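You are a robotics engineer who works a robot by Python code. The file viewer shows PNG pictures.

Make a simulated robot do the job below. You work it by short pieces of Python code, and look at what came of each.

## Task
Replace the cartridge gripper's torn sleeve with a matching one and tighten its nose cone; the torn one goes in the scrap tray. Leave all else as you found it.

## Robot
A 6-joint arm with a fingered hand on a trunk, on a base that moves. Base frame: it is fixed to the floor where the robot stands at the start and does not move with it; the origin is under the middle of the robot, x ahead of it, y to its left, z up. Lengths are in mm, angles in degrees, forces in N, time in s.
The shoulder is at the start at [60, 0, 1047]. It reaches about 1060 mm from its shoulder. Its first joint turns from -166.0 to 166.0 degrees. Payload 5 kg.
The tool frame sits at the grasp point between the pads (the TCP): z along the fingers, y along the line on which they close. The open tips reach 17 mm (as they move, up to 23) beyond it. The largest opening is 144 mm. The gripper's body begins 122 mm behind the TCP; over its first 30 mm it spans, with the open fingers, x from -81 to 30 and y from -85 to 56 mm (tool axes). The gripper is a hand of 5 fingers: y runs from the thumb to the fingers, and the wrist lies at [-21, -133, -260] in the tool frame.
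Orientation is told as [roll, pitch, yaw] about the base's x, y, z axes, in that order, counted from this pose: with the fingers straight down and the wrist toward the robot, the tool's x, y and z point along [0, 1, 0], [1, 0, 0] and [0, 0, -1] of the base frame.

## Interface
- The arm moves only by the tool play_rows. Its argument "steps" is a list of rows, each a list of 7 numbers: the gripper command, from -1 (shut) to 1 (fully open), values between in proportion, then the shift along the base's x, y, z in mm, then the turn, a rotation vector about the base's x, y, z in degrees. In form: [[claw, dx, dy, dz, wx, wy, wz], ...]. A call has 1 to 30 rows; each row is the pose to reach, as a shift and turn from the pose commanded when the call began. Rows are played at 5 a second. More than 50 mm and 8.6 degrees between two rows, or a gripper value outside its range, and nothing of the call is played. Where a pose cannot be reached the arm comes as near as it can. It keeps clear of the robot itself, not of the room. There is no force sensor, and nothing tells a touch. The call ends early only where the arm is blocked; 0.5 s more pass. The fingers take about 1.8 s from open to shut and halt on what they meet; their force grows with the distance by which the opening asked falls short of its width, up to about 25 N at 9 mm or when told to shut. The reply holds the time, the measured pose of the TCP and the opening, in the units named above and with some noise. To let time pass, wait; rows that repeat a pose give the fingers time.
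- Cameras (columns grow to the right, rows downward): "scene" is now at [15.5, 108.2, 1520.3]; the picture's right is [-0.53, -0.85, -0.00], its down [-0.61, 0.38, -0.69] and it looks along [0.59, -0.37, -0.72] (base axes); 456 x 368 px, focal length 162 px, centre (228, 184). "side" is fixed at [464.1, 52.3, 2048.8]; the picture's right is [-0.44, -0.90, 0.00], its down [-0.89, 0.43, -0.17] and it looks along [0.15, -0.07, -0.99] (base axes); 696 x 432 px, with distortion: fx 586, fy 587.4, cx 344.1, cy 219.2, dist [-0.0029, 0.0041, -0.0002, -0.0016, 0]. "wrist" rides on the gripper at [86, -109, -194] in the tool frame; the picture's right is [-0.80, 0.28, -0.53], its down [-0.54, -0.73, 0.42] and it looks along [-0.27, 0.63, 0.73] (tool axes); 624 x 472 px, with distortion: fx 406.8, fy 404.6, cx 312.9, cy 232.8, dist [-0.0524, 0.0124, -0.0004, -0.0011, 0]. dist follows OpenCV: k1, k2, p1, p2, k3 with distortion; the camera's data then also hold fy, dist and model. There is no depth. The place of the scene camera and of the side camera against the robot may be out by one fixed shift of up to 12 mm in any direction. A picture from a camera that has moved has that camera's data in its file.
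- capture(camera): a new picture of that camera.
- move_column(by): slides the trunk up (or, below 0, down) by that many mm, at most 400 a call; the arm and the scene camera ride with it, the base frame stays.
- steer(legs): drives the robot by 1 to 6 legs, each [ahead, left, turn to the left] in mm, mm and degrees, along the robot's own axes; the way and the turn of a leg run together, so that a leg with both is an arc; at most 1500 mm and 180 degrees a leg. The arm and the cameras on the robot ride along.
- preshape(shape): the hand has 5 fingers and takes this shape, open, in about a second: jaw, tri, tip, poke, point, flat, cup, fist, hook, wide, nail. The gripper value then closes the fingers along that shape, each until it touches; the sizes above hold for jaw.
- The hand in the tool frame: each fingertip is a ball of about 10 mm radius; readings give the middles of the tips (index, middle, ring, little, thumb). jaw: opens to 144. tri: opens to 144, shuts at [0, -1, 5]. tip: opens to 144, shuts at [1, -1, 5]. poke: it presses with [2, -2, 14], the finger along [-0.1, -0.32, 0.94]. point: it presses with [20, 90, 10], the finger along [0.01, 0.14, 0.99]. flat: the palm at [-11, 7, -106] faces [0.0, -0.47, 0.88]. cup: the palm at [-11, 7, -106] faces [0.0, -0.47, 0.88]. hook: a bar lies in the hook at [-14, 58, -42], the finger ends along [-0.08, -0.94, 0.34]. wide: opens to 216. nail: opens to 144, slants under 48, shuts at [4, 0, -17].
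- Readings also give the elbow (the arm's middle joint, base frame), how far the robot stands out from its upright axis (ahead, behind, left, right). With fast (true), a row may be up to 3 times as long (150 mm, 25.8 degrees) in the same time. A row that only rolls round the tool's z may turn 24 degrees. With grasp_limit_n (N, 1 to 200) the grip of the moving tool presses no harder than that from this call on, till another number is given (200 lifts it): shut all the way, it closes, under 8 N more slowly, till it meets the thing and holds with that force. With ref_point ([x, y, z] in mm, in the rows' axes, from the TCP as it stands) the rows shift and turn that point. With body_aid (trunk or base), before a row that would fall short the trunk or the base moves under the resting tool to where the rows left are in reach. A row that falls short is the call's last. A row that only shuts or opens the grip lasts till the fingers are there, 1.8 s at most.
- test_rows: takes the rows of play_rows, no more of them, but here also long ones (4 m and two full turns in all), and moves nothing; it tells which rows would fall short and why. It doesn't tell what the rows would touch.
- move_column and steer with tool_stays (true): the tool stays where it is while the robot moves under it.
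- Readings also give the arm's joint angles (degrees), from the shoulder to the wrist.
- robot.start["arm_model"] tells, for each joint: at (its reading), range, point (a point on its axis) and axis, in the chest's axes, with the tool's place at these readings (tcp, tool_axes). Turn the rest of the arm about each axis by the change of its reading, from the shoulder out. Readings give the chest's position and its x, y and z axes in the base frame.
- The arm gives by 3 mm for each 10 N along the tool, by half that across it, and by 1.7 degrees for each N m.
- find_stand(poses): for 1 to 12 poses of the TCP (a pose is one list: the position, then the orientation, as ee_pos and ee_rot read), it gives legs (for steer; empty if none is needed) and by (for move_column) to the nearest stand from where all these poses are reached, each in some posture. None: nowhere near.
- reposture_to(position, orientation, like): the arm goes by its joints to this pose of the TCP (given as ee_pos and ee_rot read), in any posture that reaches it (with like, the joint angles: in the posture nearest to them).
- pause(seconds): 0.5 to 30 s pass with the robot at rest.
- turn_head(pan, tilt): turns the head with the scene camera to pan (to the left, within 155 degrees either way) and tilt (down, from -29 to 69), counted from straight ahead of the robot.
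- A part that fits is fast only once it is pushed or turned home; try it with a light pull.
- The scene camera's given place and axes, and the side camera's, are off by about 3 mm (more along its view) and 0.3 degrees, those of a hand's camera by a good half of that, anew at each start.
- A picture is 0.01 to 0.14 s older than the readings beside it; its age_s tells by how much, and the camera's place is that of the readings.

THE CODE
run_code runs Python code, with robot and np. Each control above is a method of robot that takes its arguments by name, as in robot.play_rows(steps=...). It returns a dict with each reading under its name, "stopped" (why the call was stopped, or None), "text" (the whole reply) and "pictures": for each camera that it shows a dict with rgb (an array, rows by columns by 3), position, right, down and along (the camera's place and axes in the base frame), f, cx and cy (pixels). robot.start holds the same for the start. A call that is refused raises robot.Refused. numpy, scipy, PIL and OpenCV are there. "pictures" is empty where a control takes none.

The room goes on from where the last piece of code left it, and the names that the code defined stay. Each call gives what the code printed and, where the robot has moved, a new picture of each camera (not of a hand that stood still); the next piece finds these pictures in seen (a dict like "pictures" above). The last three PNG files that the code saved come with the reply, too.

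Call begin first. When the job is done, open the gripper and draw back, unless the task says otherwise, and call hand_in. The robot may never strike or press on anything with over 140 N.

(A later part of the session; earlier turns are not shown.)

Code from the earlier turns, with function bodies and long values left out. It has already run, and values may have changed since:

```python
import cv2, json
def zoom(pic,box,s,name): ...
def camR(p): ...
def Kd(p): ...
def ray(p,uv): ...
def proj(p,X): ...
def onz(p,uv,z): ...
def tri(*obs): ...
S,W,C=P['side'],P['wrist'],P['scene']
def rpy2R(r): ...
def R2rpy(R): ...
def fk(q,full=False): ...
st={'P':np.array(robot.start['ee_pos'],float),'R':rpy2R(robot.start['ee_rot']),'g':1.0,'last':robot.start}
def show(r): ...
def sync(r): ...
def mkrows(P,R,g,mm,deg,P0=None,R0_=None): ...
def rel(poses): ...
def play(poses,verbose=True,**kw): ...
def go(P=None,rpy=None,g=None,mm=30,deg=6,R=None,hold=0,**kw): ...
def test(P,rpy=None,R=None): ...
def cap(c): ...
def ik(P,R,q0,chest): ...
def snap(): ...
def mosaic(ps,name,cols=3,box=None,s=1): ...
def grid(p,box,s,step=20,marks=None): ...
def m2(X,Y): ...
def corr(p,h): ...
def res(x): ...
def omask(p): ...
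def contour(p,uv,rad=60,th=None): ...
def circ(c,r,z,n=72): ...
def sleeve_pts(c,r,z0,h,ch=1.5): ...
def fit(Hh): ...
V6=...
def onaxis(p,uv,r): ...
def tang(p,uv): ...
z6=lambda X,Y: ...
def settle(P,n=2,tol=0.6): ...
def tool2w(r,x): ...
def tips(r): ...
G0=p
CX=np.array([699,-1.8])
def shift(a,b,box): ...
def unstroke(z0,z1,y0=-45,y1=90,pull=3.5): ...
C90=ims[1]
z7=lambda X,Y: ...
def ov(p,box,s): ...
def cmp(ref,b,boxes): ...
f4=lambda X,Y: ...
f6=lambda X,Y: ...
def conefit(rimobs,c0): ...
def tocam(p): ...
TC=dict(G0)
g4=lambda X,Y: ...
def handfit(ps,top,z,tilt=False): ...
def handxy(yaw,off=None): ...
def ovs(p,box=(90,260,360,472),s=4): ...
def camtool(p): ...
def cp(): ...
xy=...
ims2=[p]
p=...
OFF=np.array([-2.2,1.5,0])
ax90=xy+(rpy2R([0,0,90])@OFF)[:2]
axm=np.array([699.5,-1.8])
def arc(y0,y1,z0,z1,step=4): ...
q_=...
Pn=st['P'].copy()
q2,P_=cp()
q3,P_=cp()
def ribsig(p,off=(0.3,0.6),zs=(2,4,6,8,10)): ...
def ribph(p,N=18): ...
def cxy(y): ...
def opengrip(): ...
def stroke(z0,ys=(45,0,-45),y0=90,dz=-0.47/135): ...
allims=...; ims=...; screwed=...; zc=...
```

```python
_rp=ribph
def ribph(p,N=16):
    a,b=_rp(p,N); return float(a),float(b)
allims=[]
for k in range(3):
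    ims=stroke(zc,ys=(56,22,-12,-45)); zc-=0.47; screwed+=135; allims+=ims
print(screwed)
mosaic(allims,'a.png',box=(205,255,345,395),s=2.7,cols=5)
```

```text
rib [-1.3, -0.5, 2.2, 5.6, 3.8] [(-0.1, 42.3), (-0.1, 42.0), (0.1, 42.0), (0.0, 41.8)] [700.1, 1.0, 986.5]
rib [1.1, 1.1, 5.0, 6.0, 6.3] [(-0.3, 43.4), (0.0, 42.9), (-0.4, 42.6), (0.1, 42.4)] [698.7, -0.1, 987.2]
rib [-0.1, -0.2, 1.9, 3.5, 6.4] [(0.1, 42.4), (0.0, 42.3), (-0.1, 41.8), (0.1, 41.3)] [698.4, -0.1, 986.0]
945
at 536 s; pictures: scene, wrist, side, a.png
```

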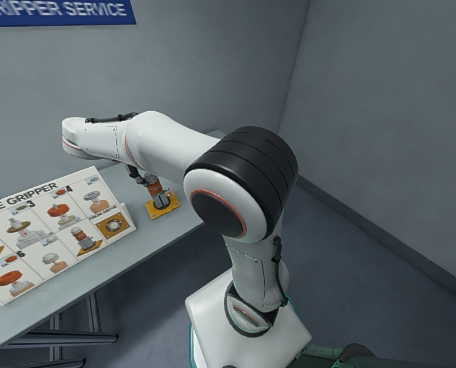

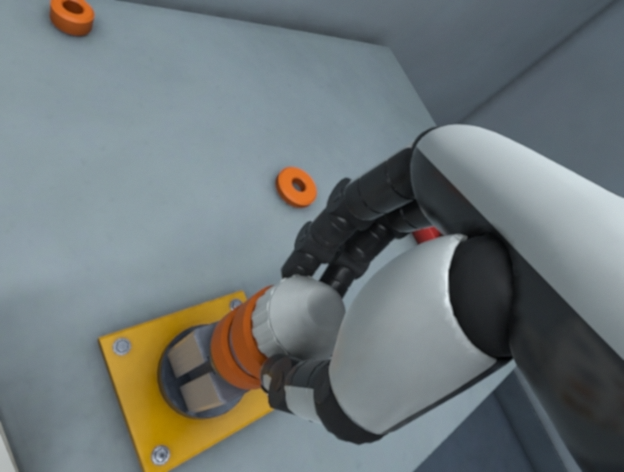

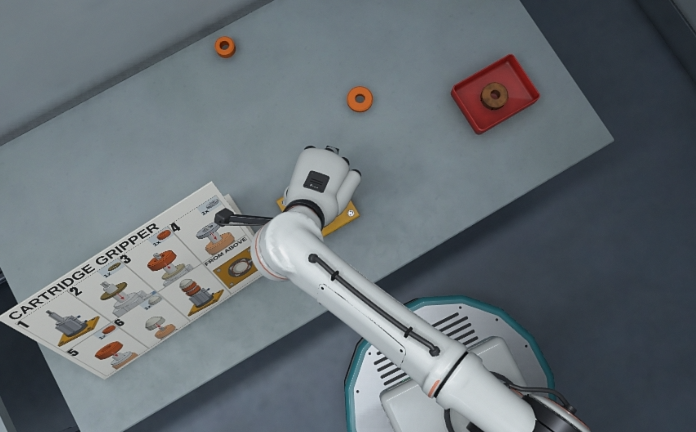

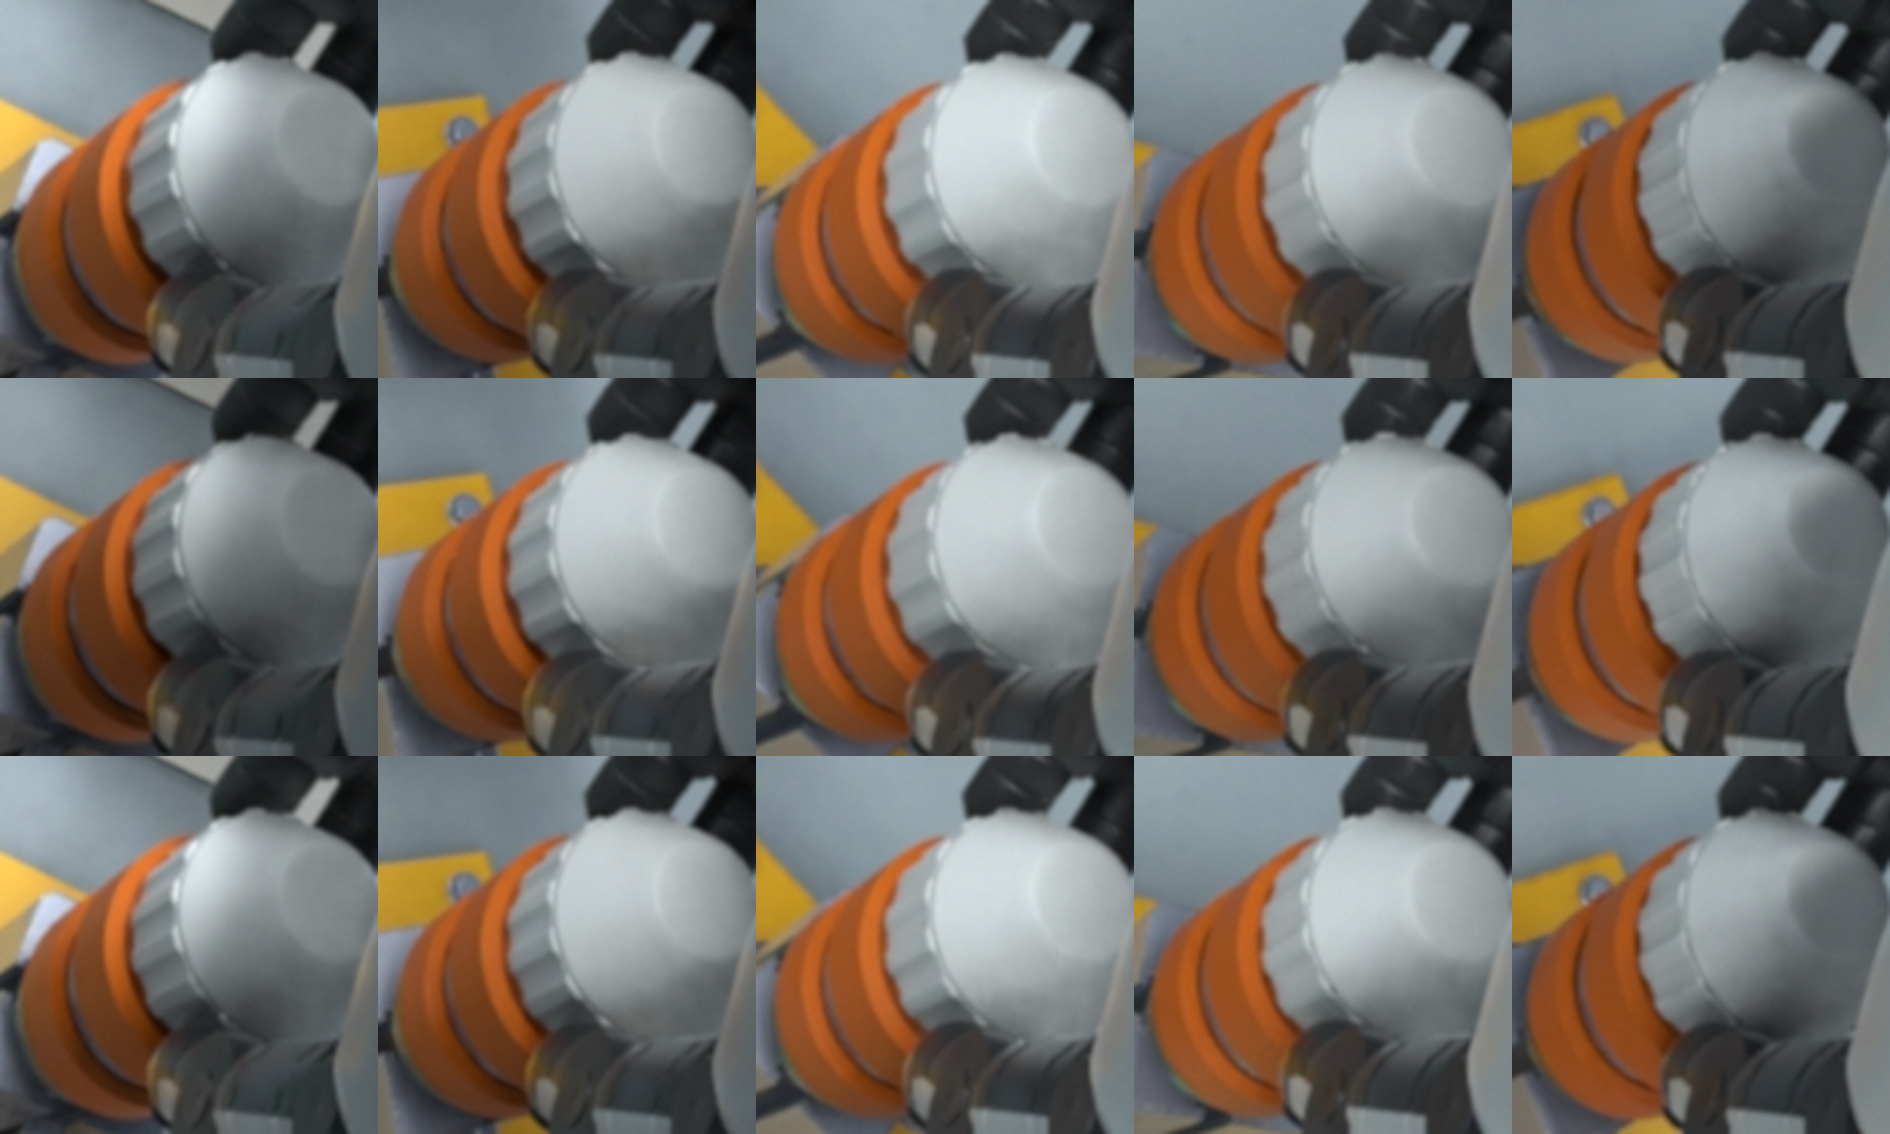

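```python
for k in range(2):
    ims=stroke(zc,ys=(56,22,-12,-45)); zc-=0.47; screwed+=135
def wrapd(d): return (d+11.25)%22.5-11.25
def fine(z0,y0=90,y1=-45,step=7.5,maxslip=12):
    global screwed
    opengrip()
    go([*cxy(y0),z0],[0,0,y0],deg=8,hold=1,verbose=False)
    go(g=-0.2,verbose=False); r=go(g=-1,hold=1,verbose=False); ims=[cap('wrist')]; log=[]; y=y0; slips=[]
    while y-step>=y1-1e-6:
        y-=step
        r=go([*cxy(y),z0-0.47/135*(y0-y)],[0,0,y],deg=4,hold=1,verbose=False); ims.append(cap('wrist')); screwed+=step
        d=wrapd(ribph(ims[-1])[0]-ribph(ims[-2])[0]); slips.append(d); log.append((y,round(d,1),round(r['ee_rot'][2]-y,1),r['opening']))
        if r['stopped'] or abs(sum(slips[-3:]))>maxslip or abs(r['ee_rot'][2]-y)>3: print(log); return True,ims
    print(log); return False,ims
for k in range(3):
    tight,ims=fine(max(zc,985)); zc-=0.47; print(screwed,tight)
    if tight: break
mosaic(ims[-10:],'a.png',box=(205,255,345,395),s=2.7,cols=5)
```

```text
rib [1.6, 1.3, 4.5, 7.5, 7.6] [(-0.2, 42.4), (-0.1, 42.5), (-0.2, 42.4), (-0.1, 42.0)] [699.7, 0.1, 985.1]
rib [-0.6, 2.4, 3.7, 6.2, 6.2] [(0.1, 42.1), (0.0, 41.6), (0.0, 41.7), (0.1, 42.0)] [699.1, 0.1, 984.6]
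[(82.5, 2.8, -0.1, 40.9), (75.0, 0.1, -0.2, 40.9), (67.5, -2.7, -0.1, 40.8), (60.0, -0.5, 0.1, 40.8), (52.5, -1.2, -0.1, 40.8), (45.0, 0.9, 0.1, 40.8), (37.5, 2.8, -0.1, 40.9), (30.0, 1.6, -0.1, 40.9), (22.5, 0.9, -0.1, 40.9), (15.0, 0.3, -0.1, 40.9), (7.5, -0.0, 0.1, 40.7), (0.0, 0.3, 0.2, 40.7), (-7.5, 1.6, 0.1, 40.7), (-15.0, 0.7, 0.2, 40.7), (-22.5, 1.1, 0.1, 40.7), (-30.0, -0.2, 0.0, 40.7), (-37.5, 0.5, 0.0, 40.7), (-45.0, -1.1, 0.0, 40.7)]
1350.0 False
[(82.5, 0.8, 0.0, 44.3), (75.0, -0.3, 0.1, 43.9), (67.5, 0.4, 0.3, 43.7), (60.0, -0.1, 0.1, 43.6), (52.5, 0.1, 0.3, 43.5), (45.0, 1.0, 0.0, 43.5), (37.5, 0.2, -0.2, 43.5), (30.0, 0.1, -0.1, 43.3), (22.5, 1.5, 0.1, 42.9), (15.0, -0.2, 0.1, 42.8), (7.5, -1.1, 0.1, 42.9), (0.0, 0.6, 0.2, 42.9), (-7.5, 0.5, 0.0, 42.9), (-15.0, 0.5, 0.4, 42.9), (-22.5, 0.9, 0.1, 42.8), (-30.0, 0.1, 0.4, 42.4), (-37.5, -0.8, 0.6, 42.7), (-45.0, 1.0, 0.7, 42.6)]
1485.0 False
[(82.5, 7.0, 0.5, 39.2), (75.0, 0.4, 0.7, 39.1), (67.5, 0.4, 0.8, 39.0), (60.0, 0.9, 0.6, 39.1), (52.5, 0.8, 0.9, 39.1), (45.0, 1.4, 1.1, 39.7), (37.5, 2.0, 1.1, 39.7), (30.0, 1.3, 1.2, 39.8), (22.5, 6.8, 1.4, 39.9), (15.0, 2.5, 1.6, 39.9), (7.5, 0.4, 1.5, 39.9), (0.0, -5.2, 1.1, 39.9), (-7.5, 1.5, 1.2, 39.9), (-15.0, 4.2, 1.8, 39.9), (-22.5, 0.2, 2.2, 39.4), (-30.0, 2.7, 2.3, 39.0), (-37.5, -9.6, 1.6, 37.9), (-45.0, 3.7, 1.7, 37.5)]
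1620.0 False
at 636 s; pictures: scene, wrist, side, a.png
```

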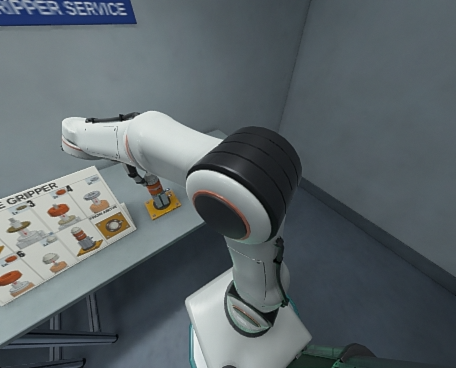

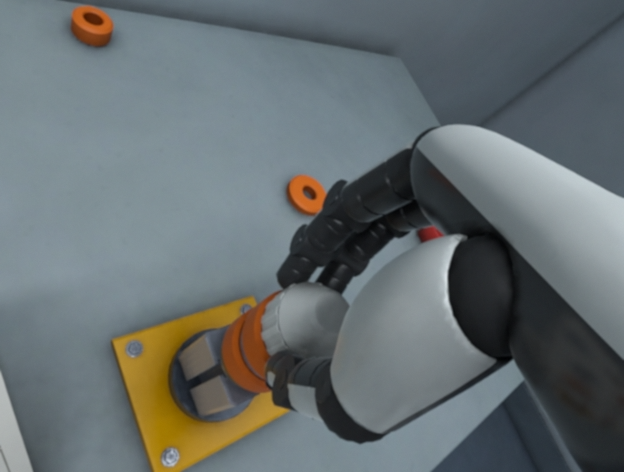

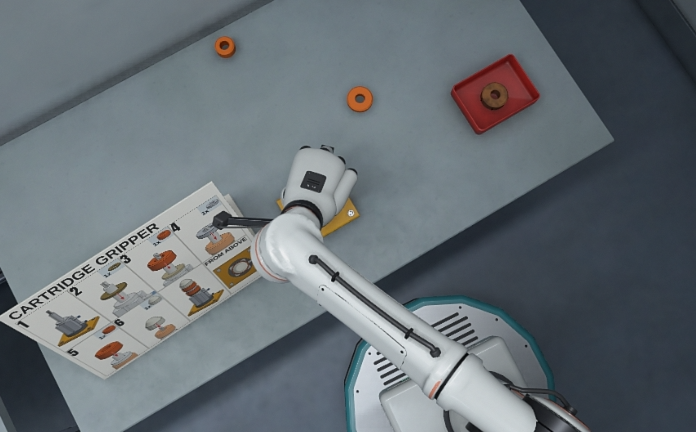

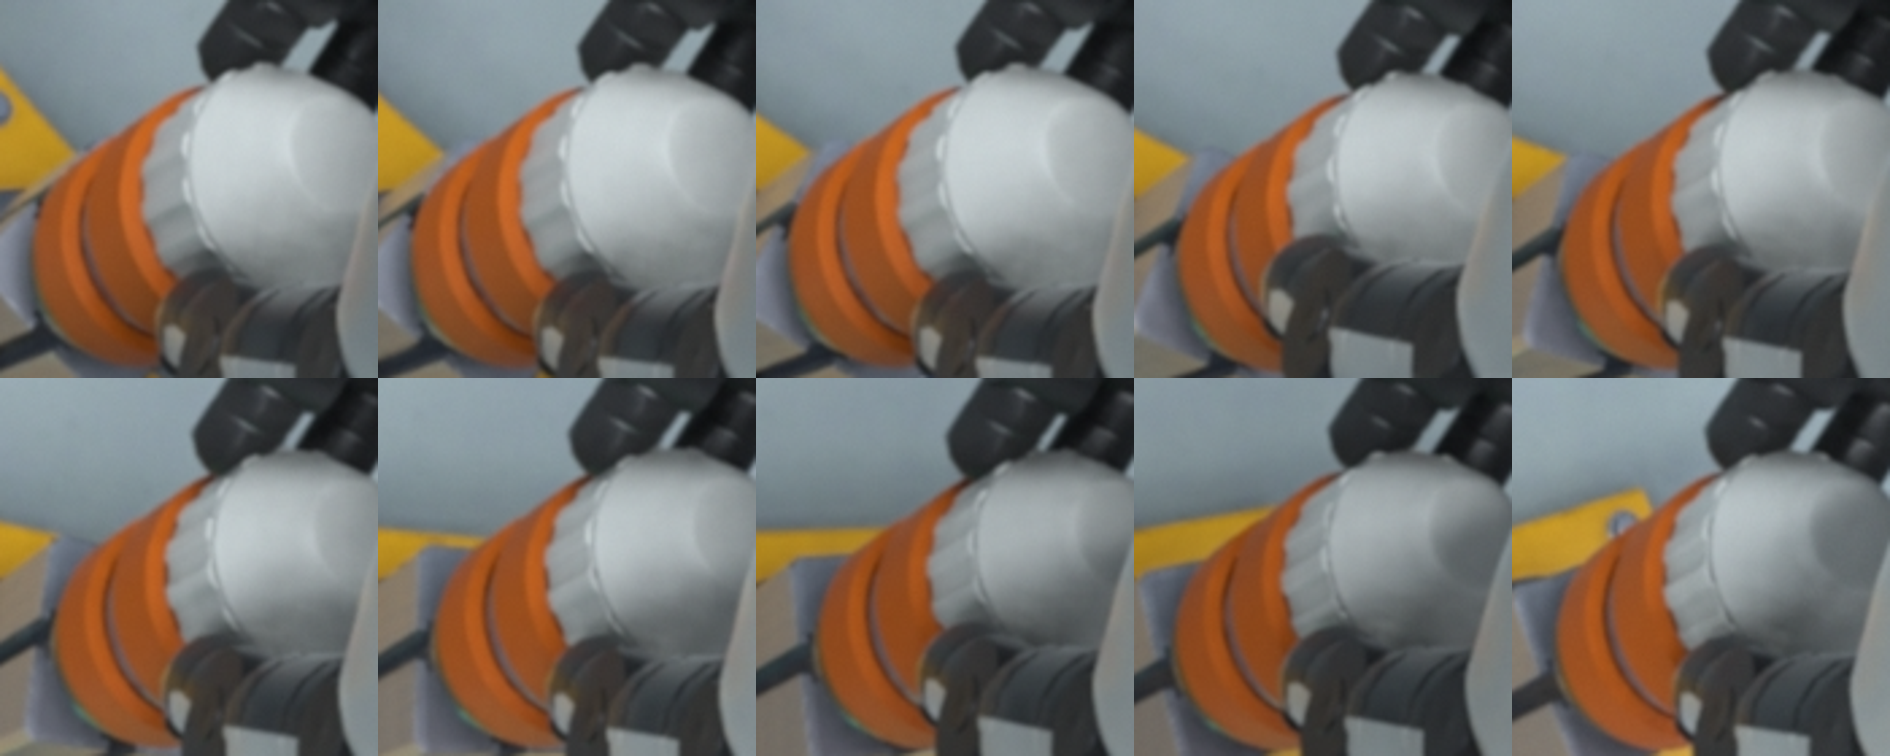

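```python
go(rpy=[0,0,-43.5],hold=1,verbose=False)
play([(st['P'],st['R'],g) for g in (-0.4,-0.3,-0.2,-0.05,0.1,0.2,0.2)])
go([*CX,985],[0,0,-45],hold=1,verbose=False); E0=snap()
go([*CX,1060],mm=10,verbose=False)
go([720,-100,1065],[0,0,30],g=0.1,verbose=False)
go([745,-170,1000],[0,-25,50],verbose=False)
go([745,-125,935],[0,-35,60],hold=1)
V9=snap()
mosaic([V6,V9],'a.png',box=(100,70,280,260),s=5)
mosaic([G0,E0],'b.png',box=(190,250,360,410),s=4)
print('cone',shift(V6,V9,(195,80,258,135)),'lower sleeve',shift(V6,V9,(120,170,205,240)),'upper',shift(V6,V9,(155,135,235,195)))
```

```text
t 639.3 pos [696.7, -0.8, 985.3] rot [0.0, 0.3, -43.6] open 84.5 stopped None q [-25.8, 4.0, 0.0, 101.3, -59.8, 77.1, 61.1]
   err [-2.3   1.    0.77] [ 0.21  0.22 -0.1 ]
t 650.2 pos [742.3, -124.5, 935.6] rot [0.0, -35.0, 59.9] open 79.0 stopped None q [25.9, 21.6, 0.0, 104.4, 50.6, 91.0, -150.9]
   err [-2.7  0.5  0.6] [ 0.   0.  -0.1]
cone (array([5. , 5.5]), 0.991) lower sleeve (array([5.33, 4.  ]), 0.949) upper (array([3.5 , 4.33]), 0.791)
at 651 s; pictures: scene, wrist, side, a.png, b.png
```

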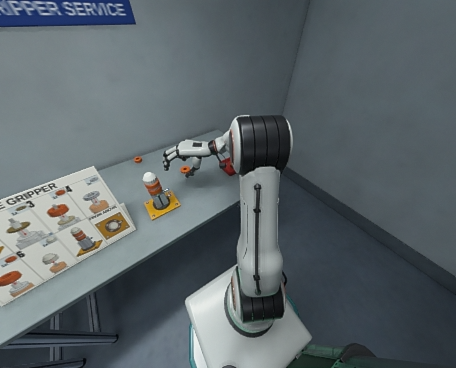

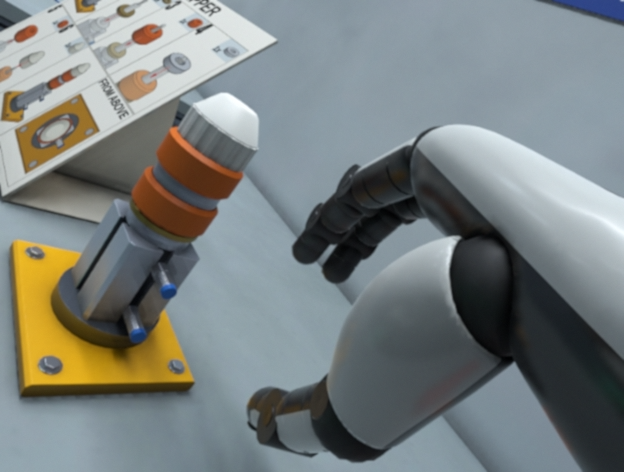

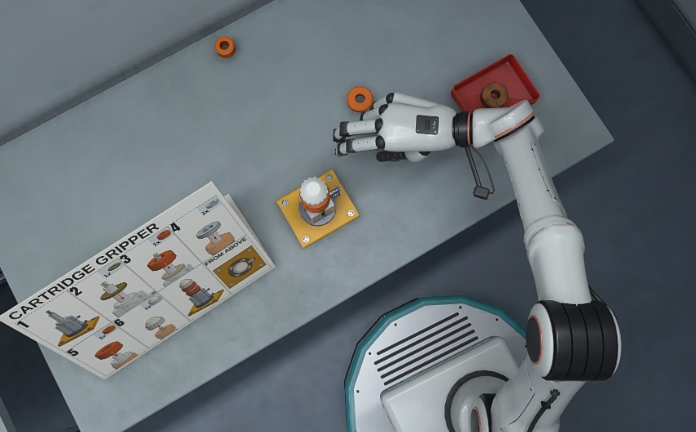

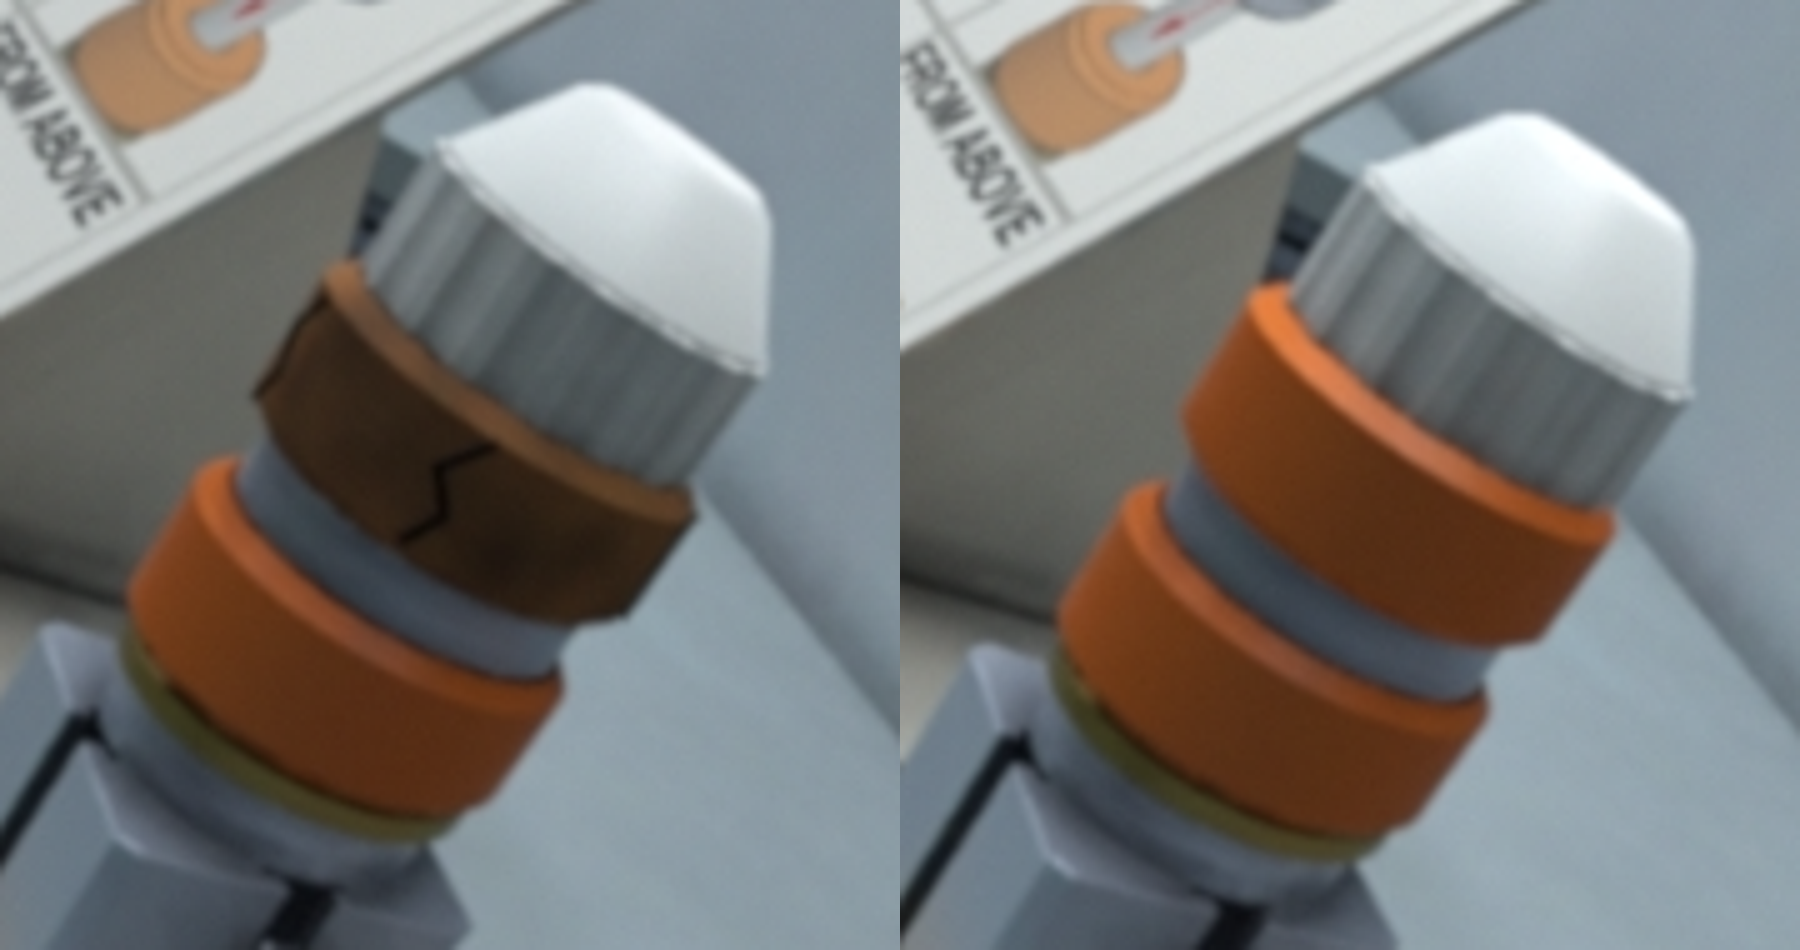

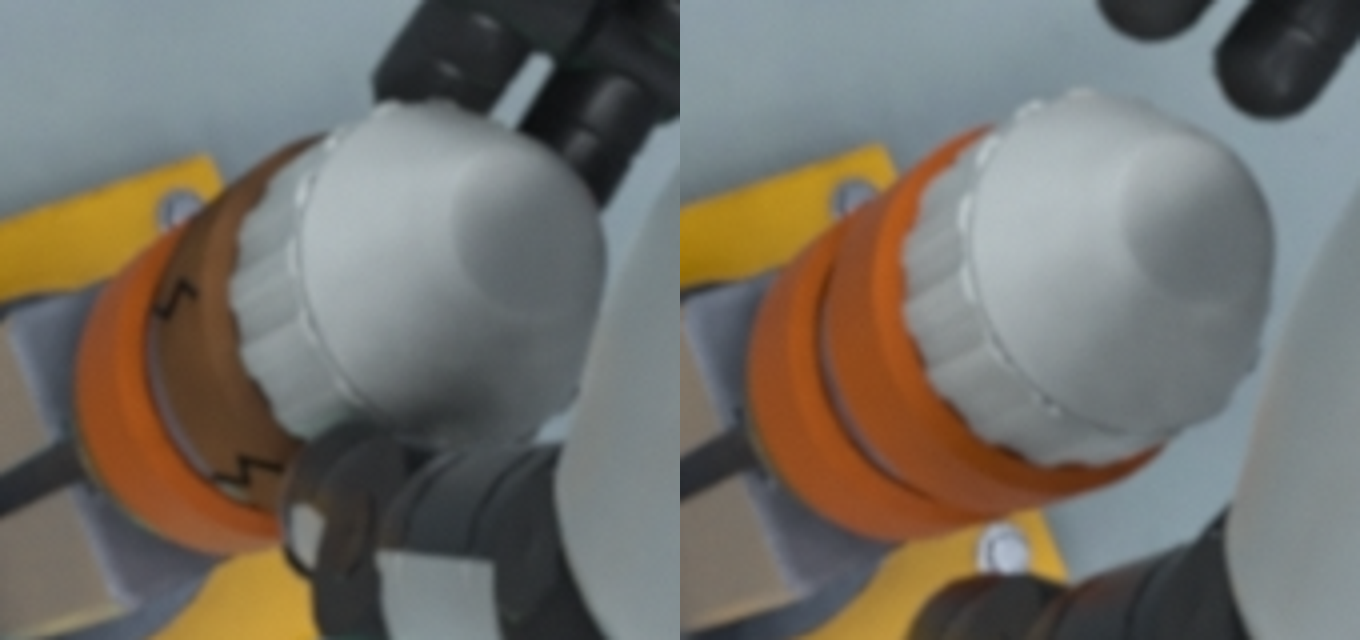

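```python
go([745,-180,1020],[0,-25,50],verbose=False)
go([660,-280,1100],[0,-5,10],verbose=False)
r=go([520,-440,1120],[0,0,-10],g=1,hold=3)
F=cap('side')
mosaic([S,F],'a.png',box=(180,10,580,280),s=2.3)
for n,bx in dict(left=(210,32,240,62),mid=(343,83,377,115),tray=(448,85,478,125),plate=(290,225,320,252),card=(200,225,278,290)).items(): print(n,shift(S,F,bx))
```

```text
t 657.1 pos [515.9, -438.5, 1121.6] rot [0.2, 0.1, -10.1] open 137.4 stopped None q [54.4, -11.1, 0.0, 98.2, 4.7, 79.6, -71.8]
   err [-4.1  1.5  1.6] [ 0.21  0.06 -0.1 ]
left (array([0., 0.]), 0.999)
mid (array([0., 0.]), 0.998)
tray (array([0., 0.]), 0.992)
plate (array([0., 0.]), 0.997)
card (array([0., 0.]), 0.999)
at 657 s; pictures: scene, wrist, side, a.png
```

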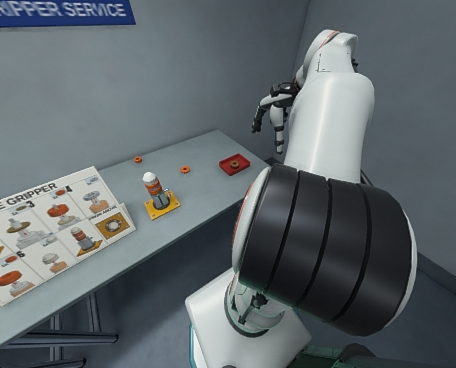

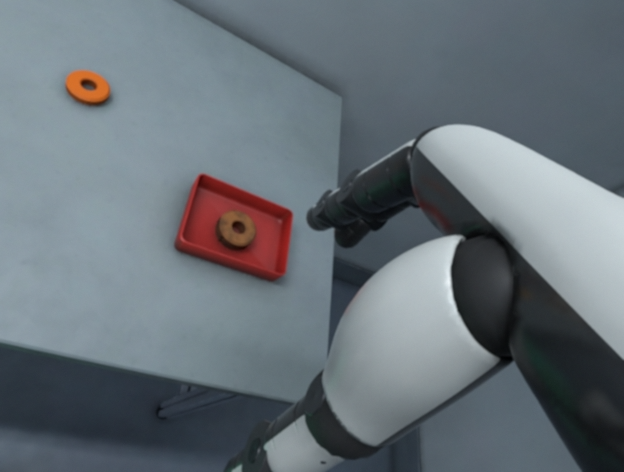

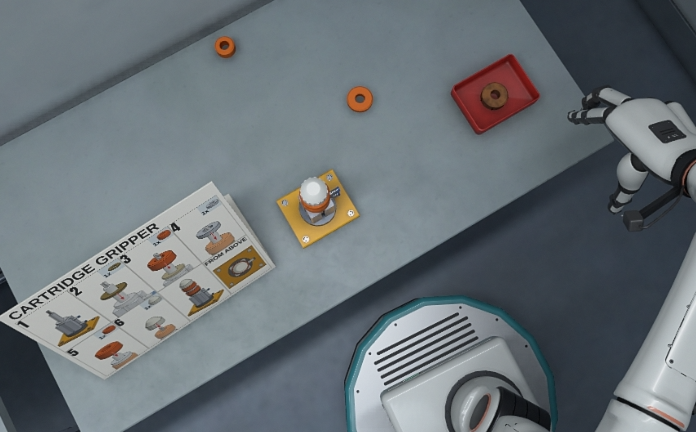

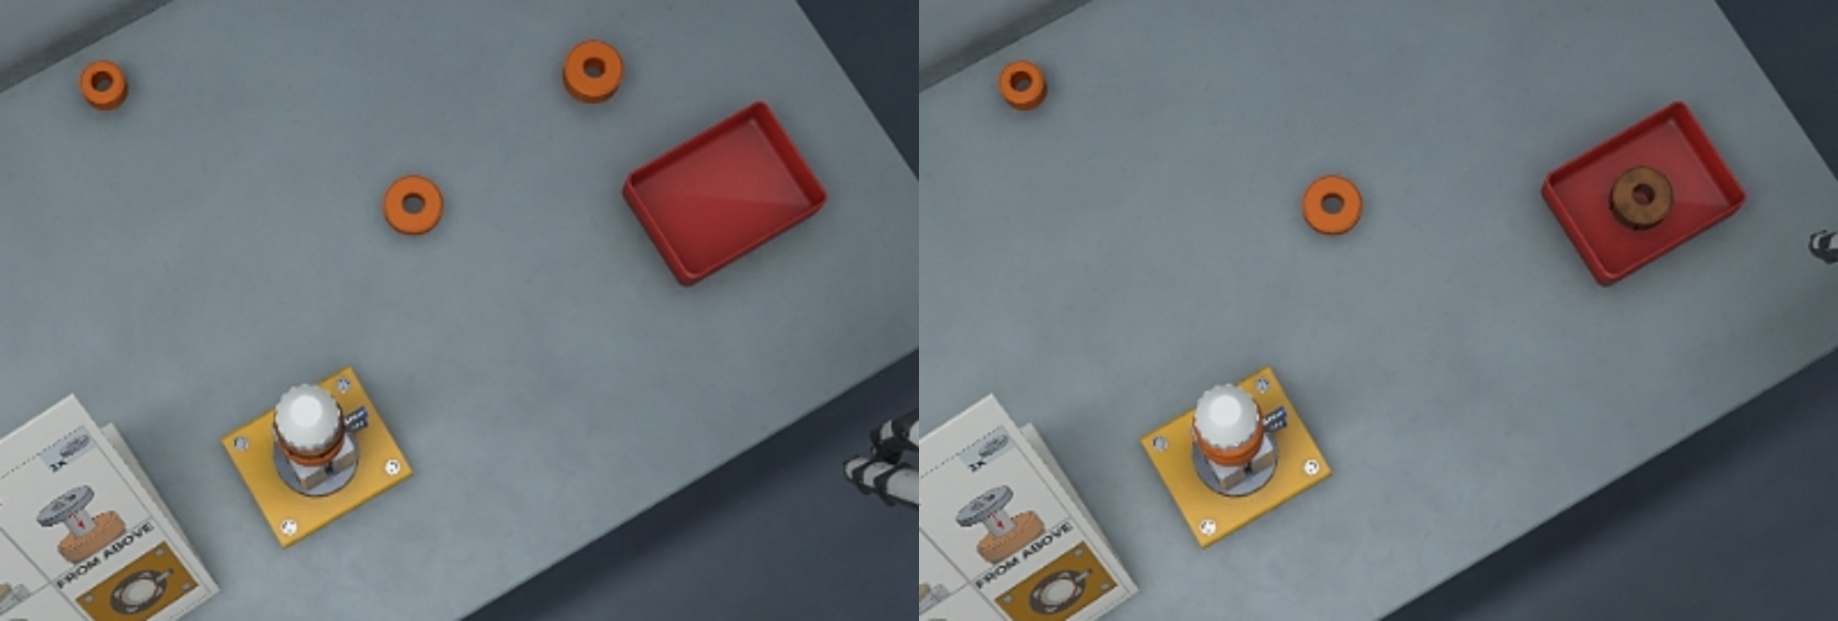

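Request:
hand_in()

```text
Handed in.
```

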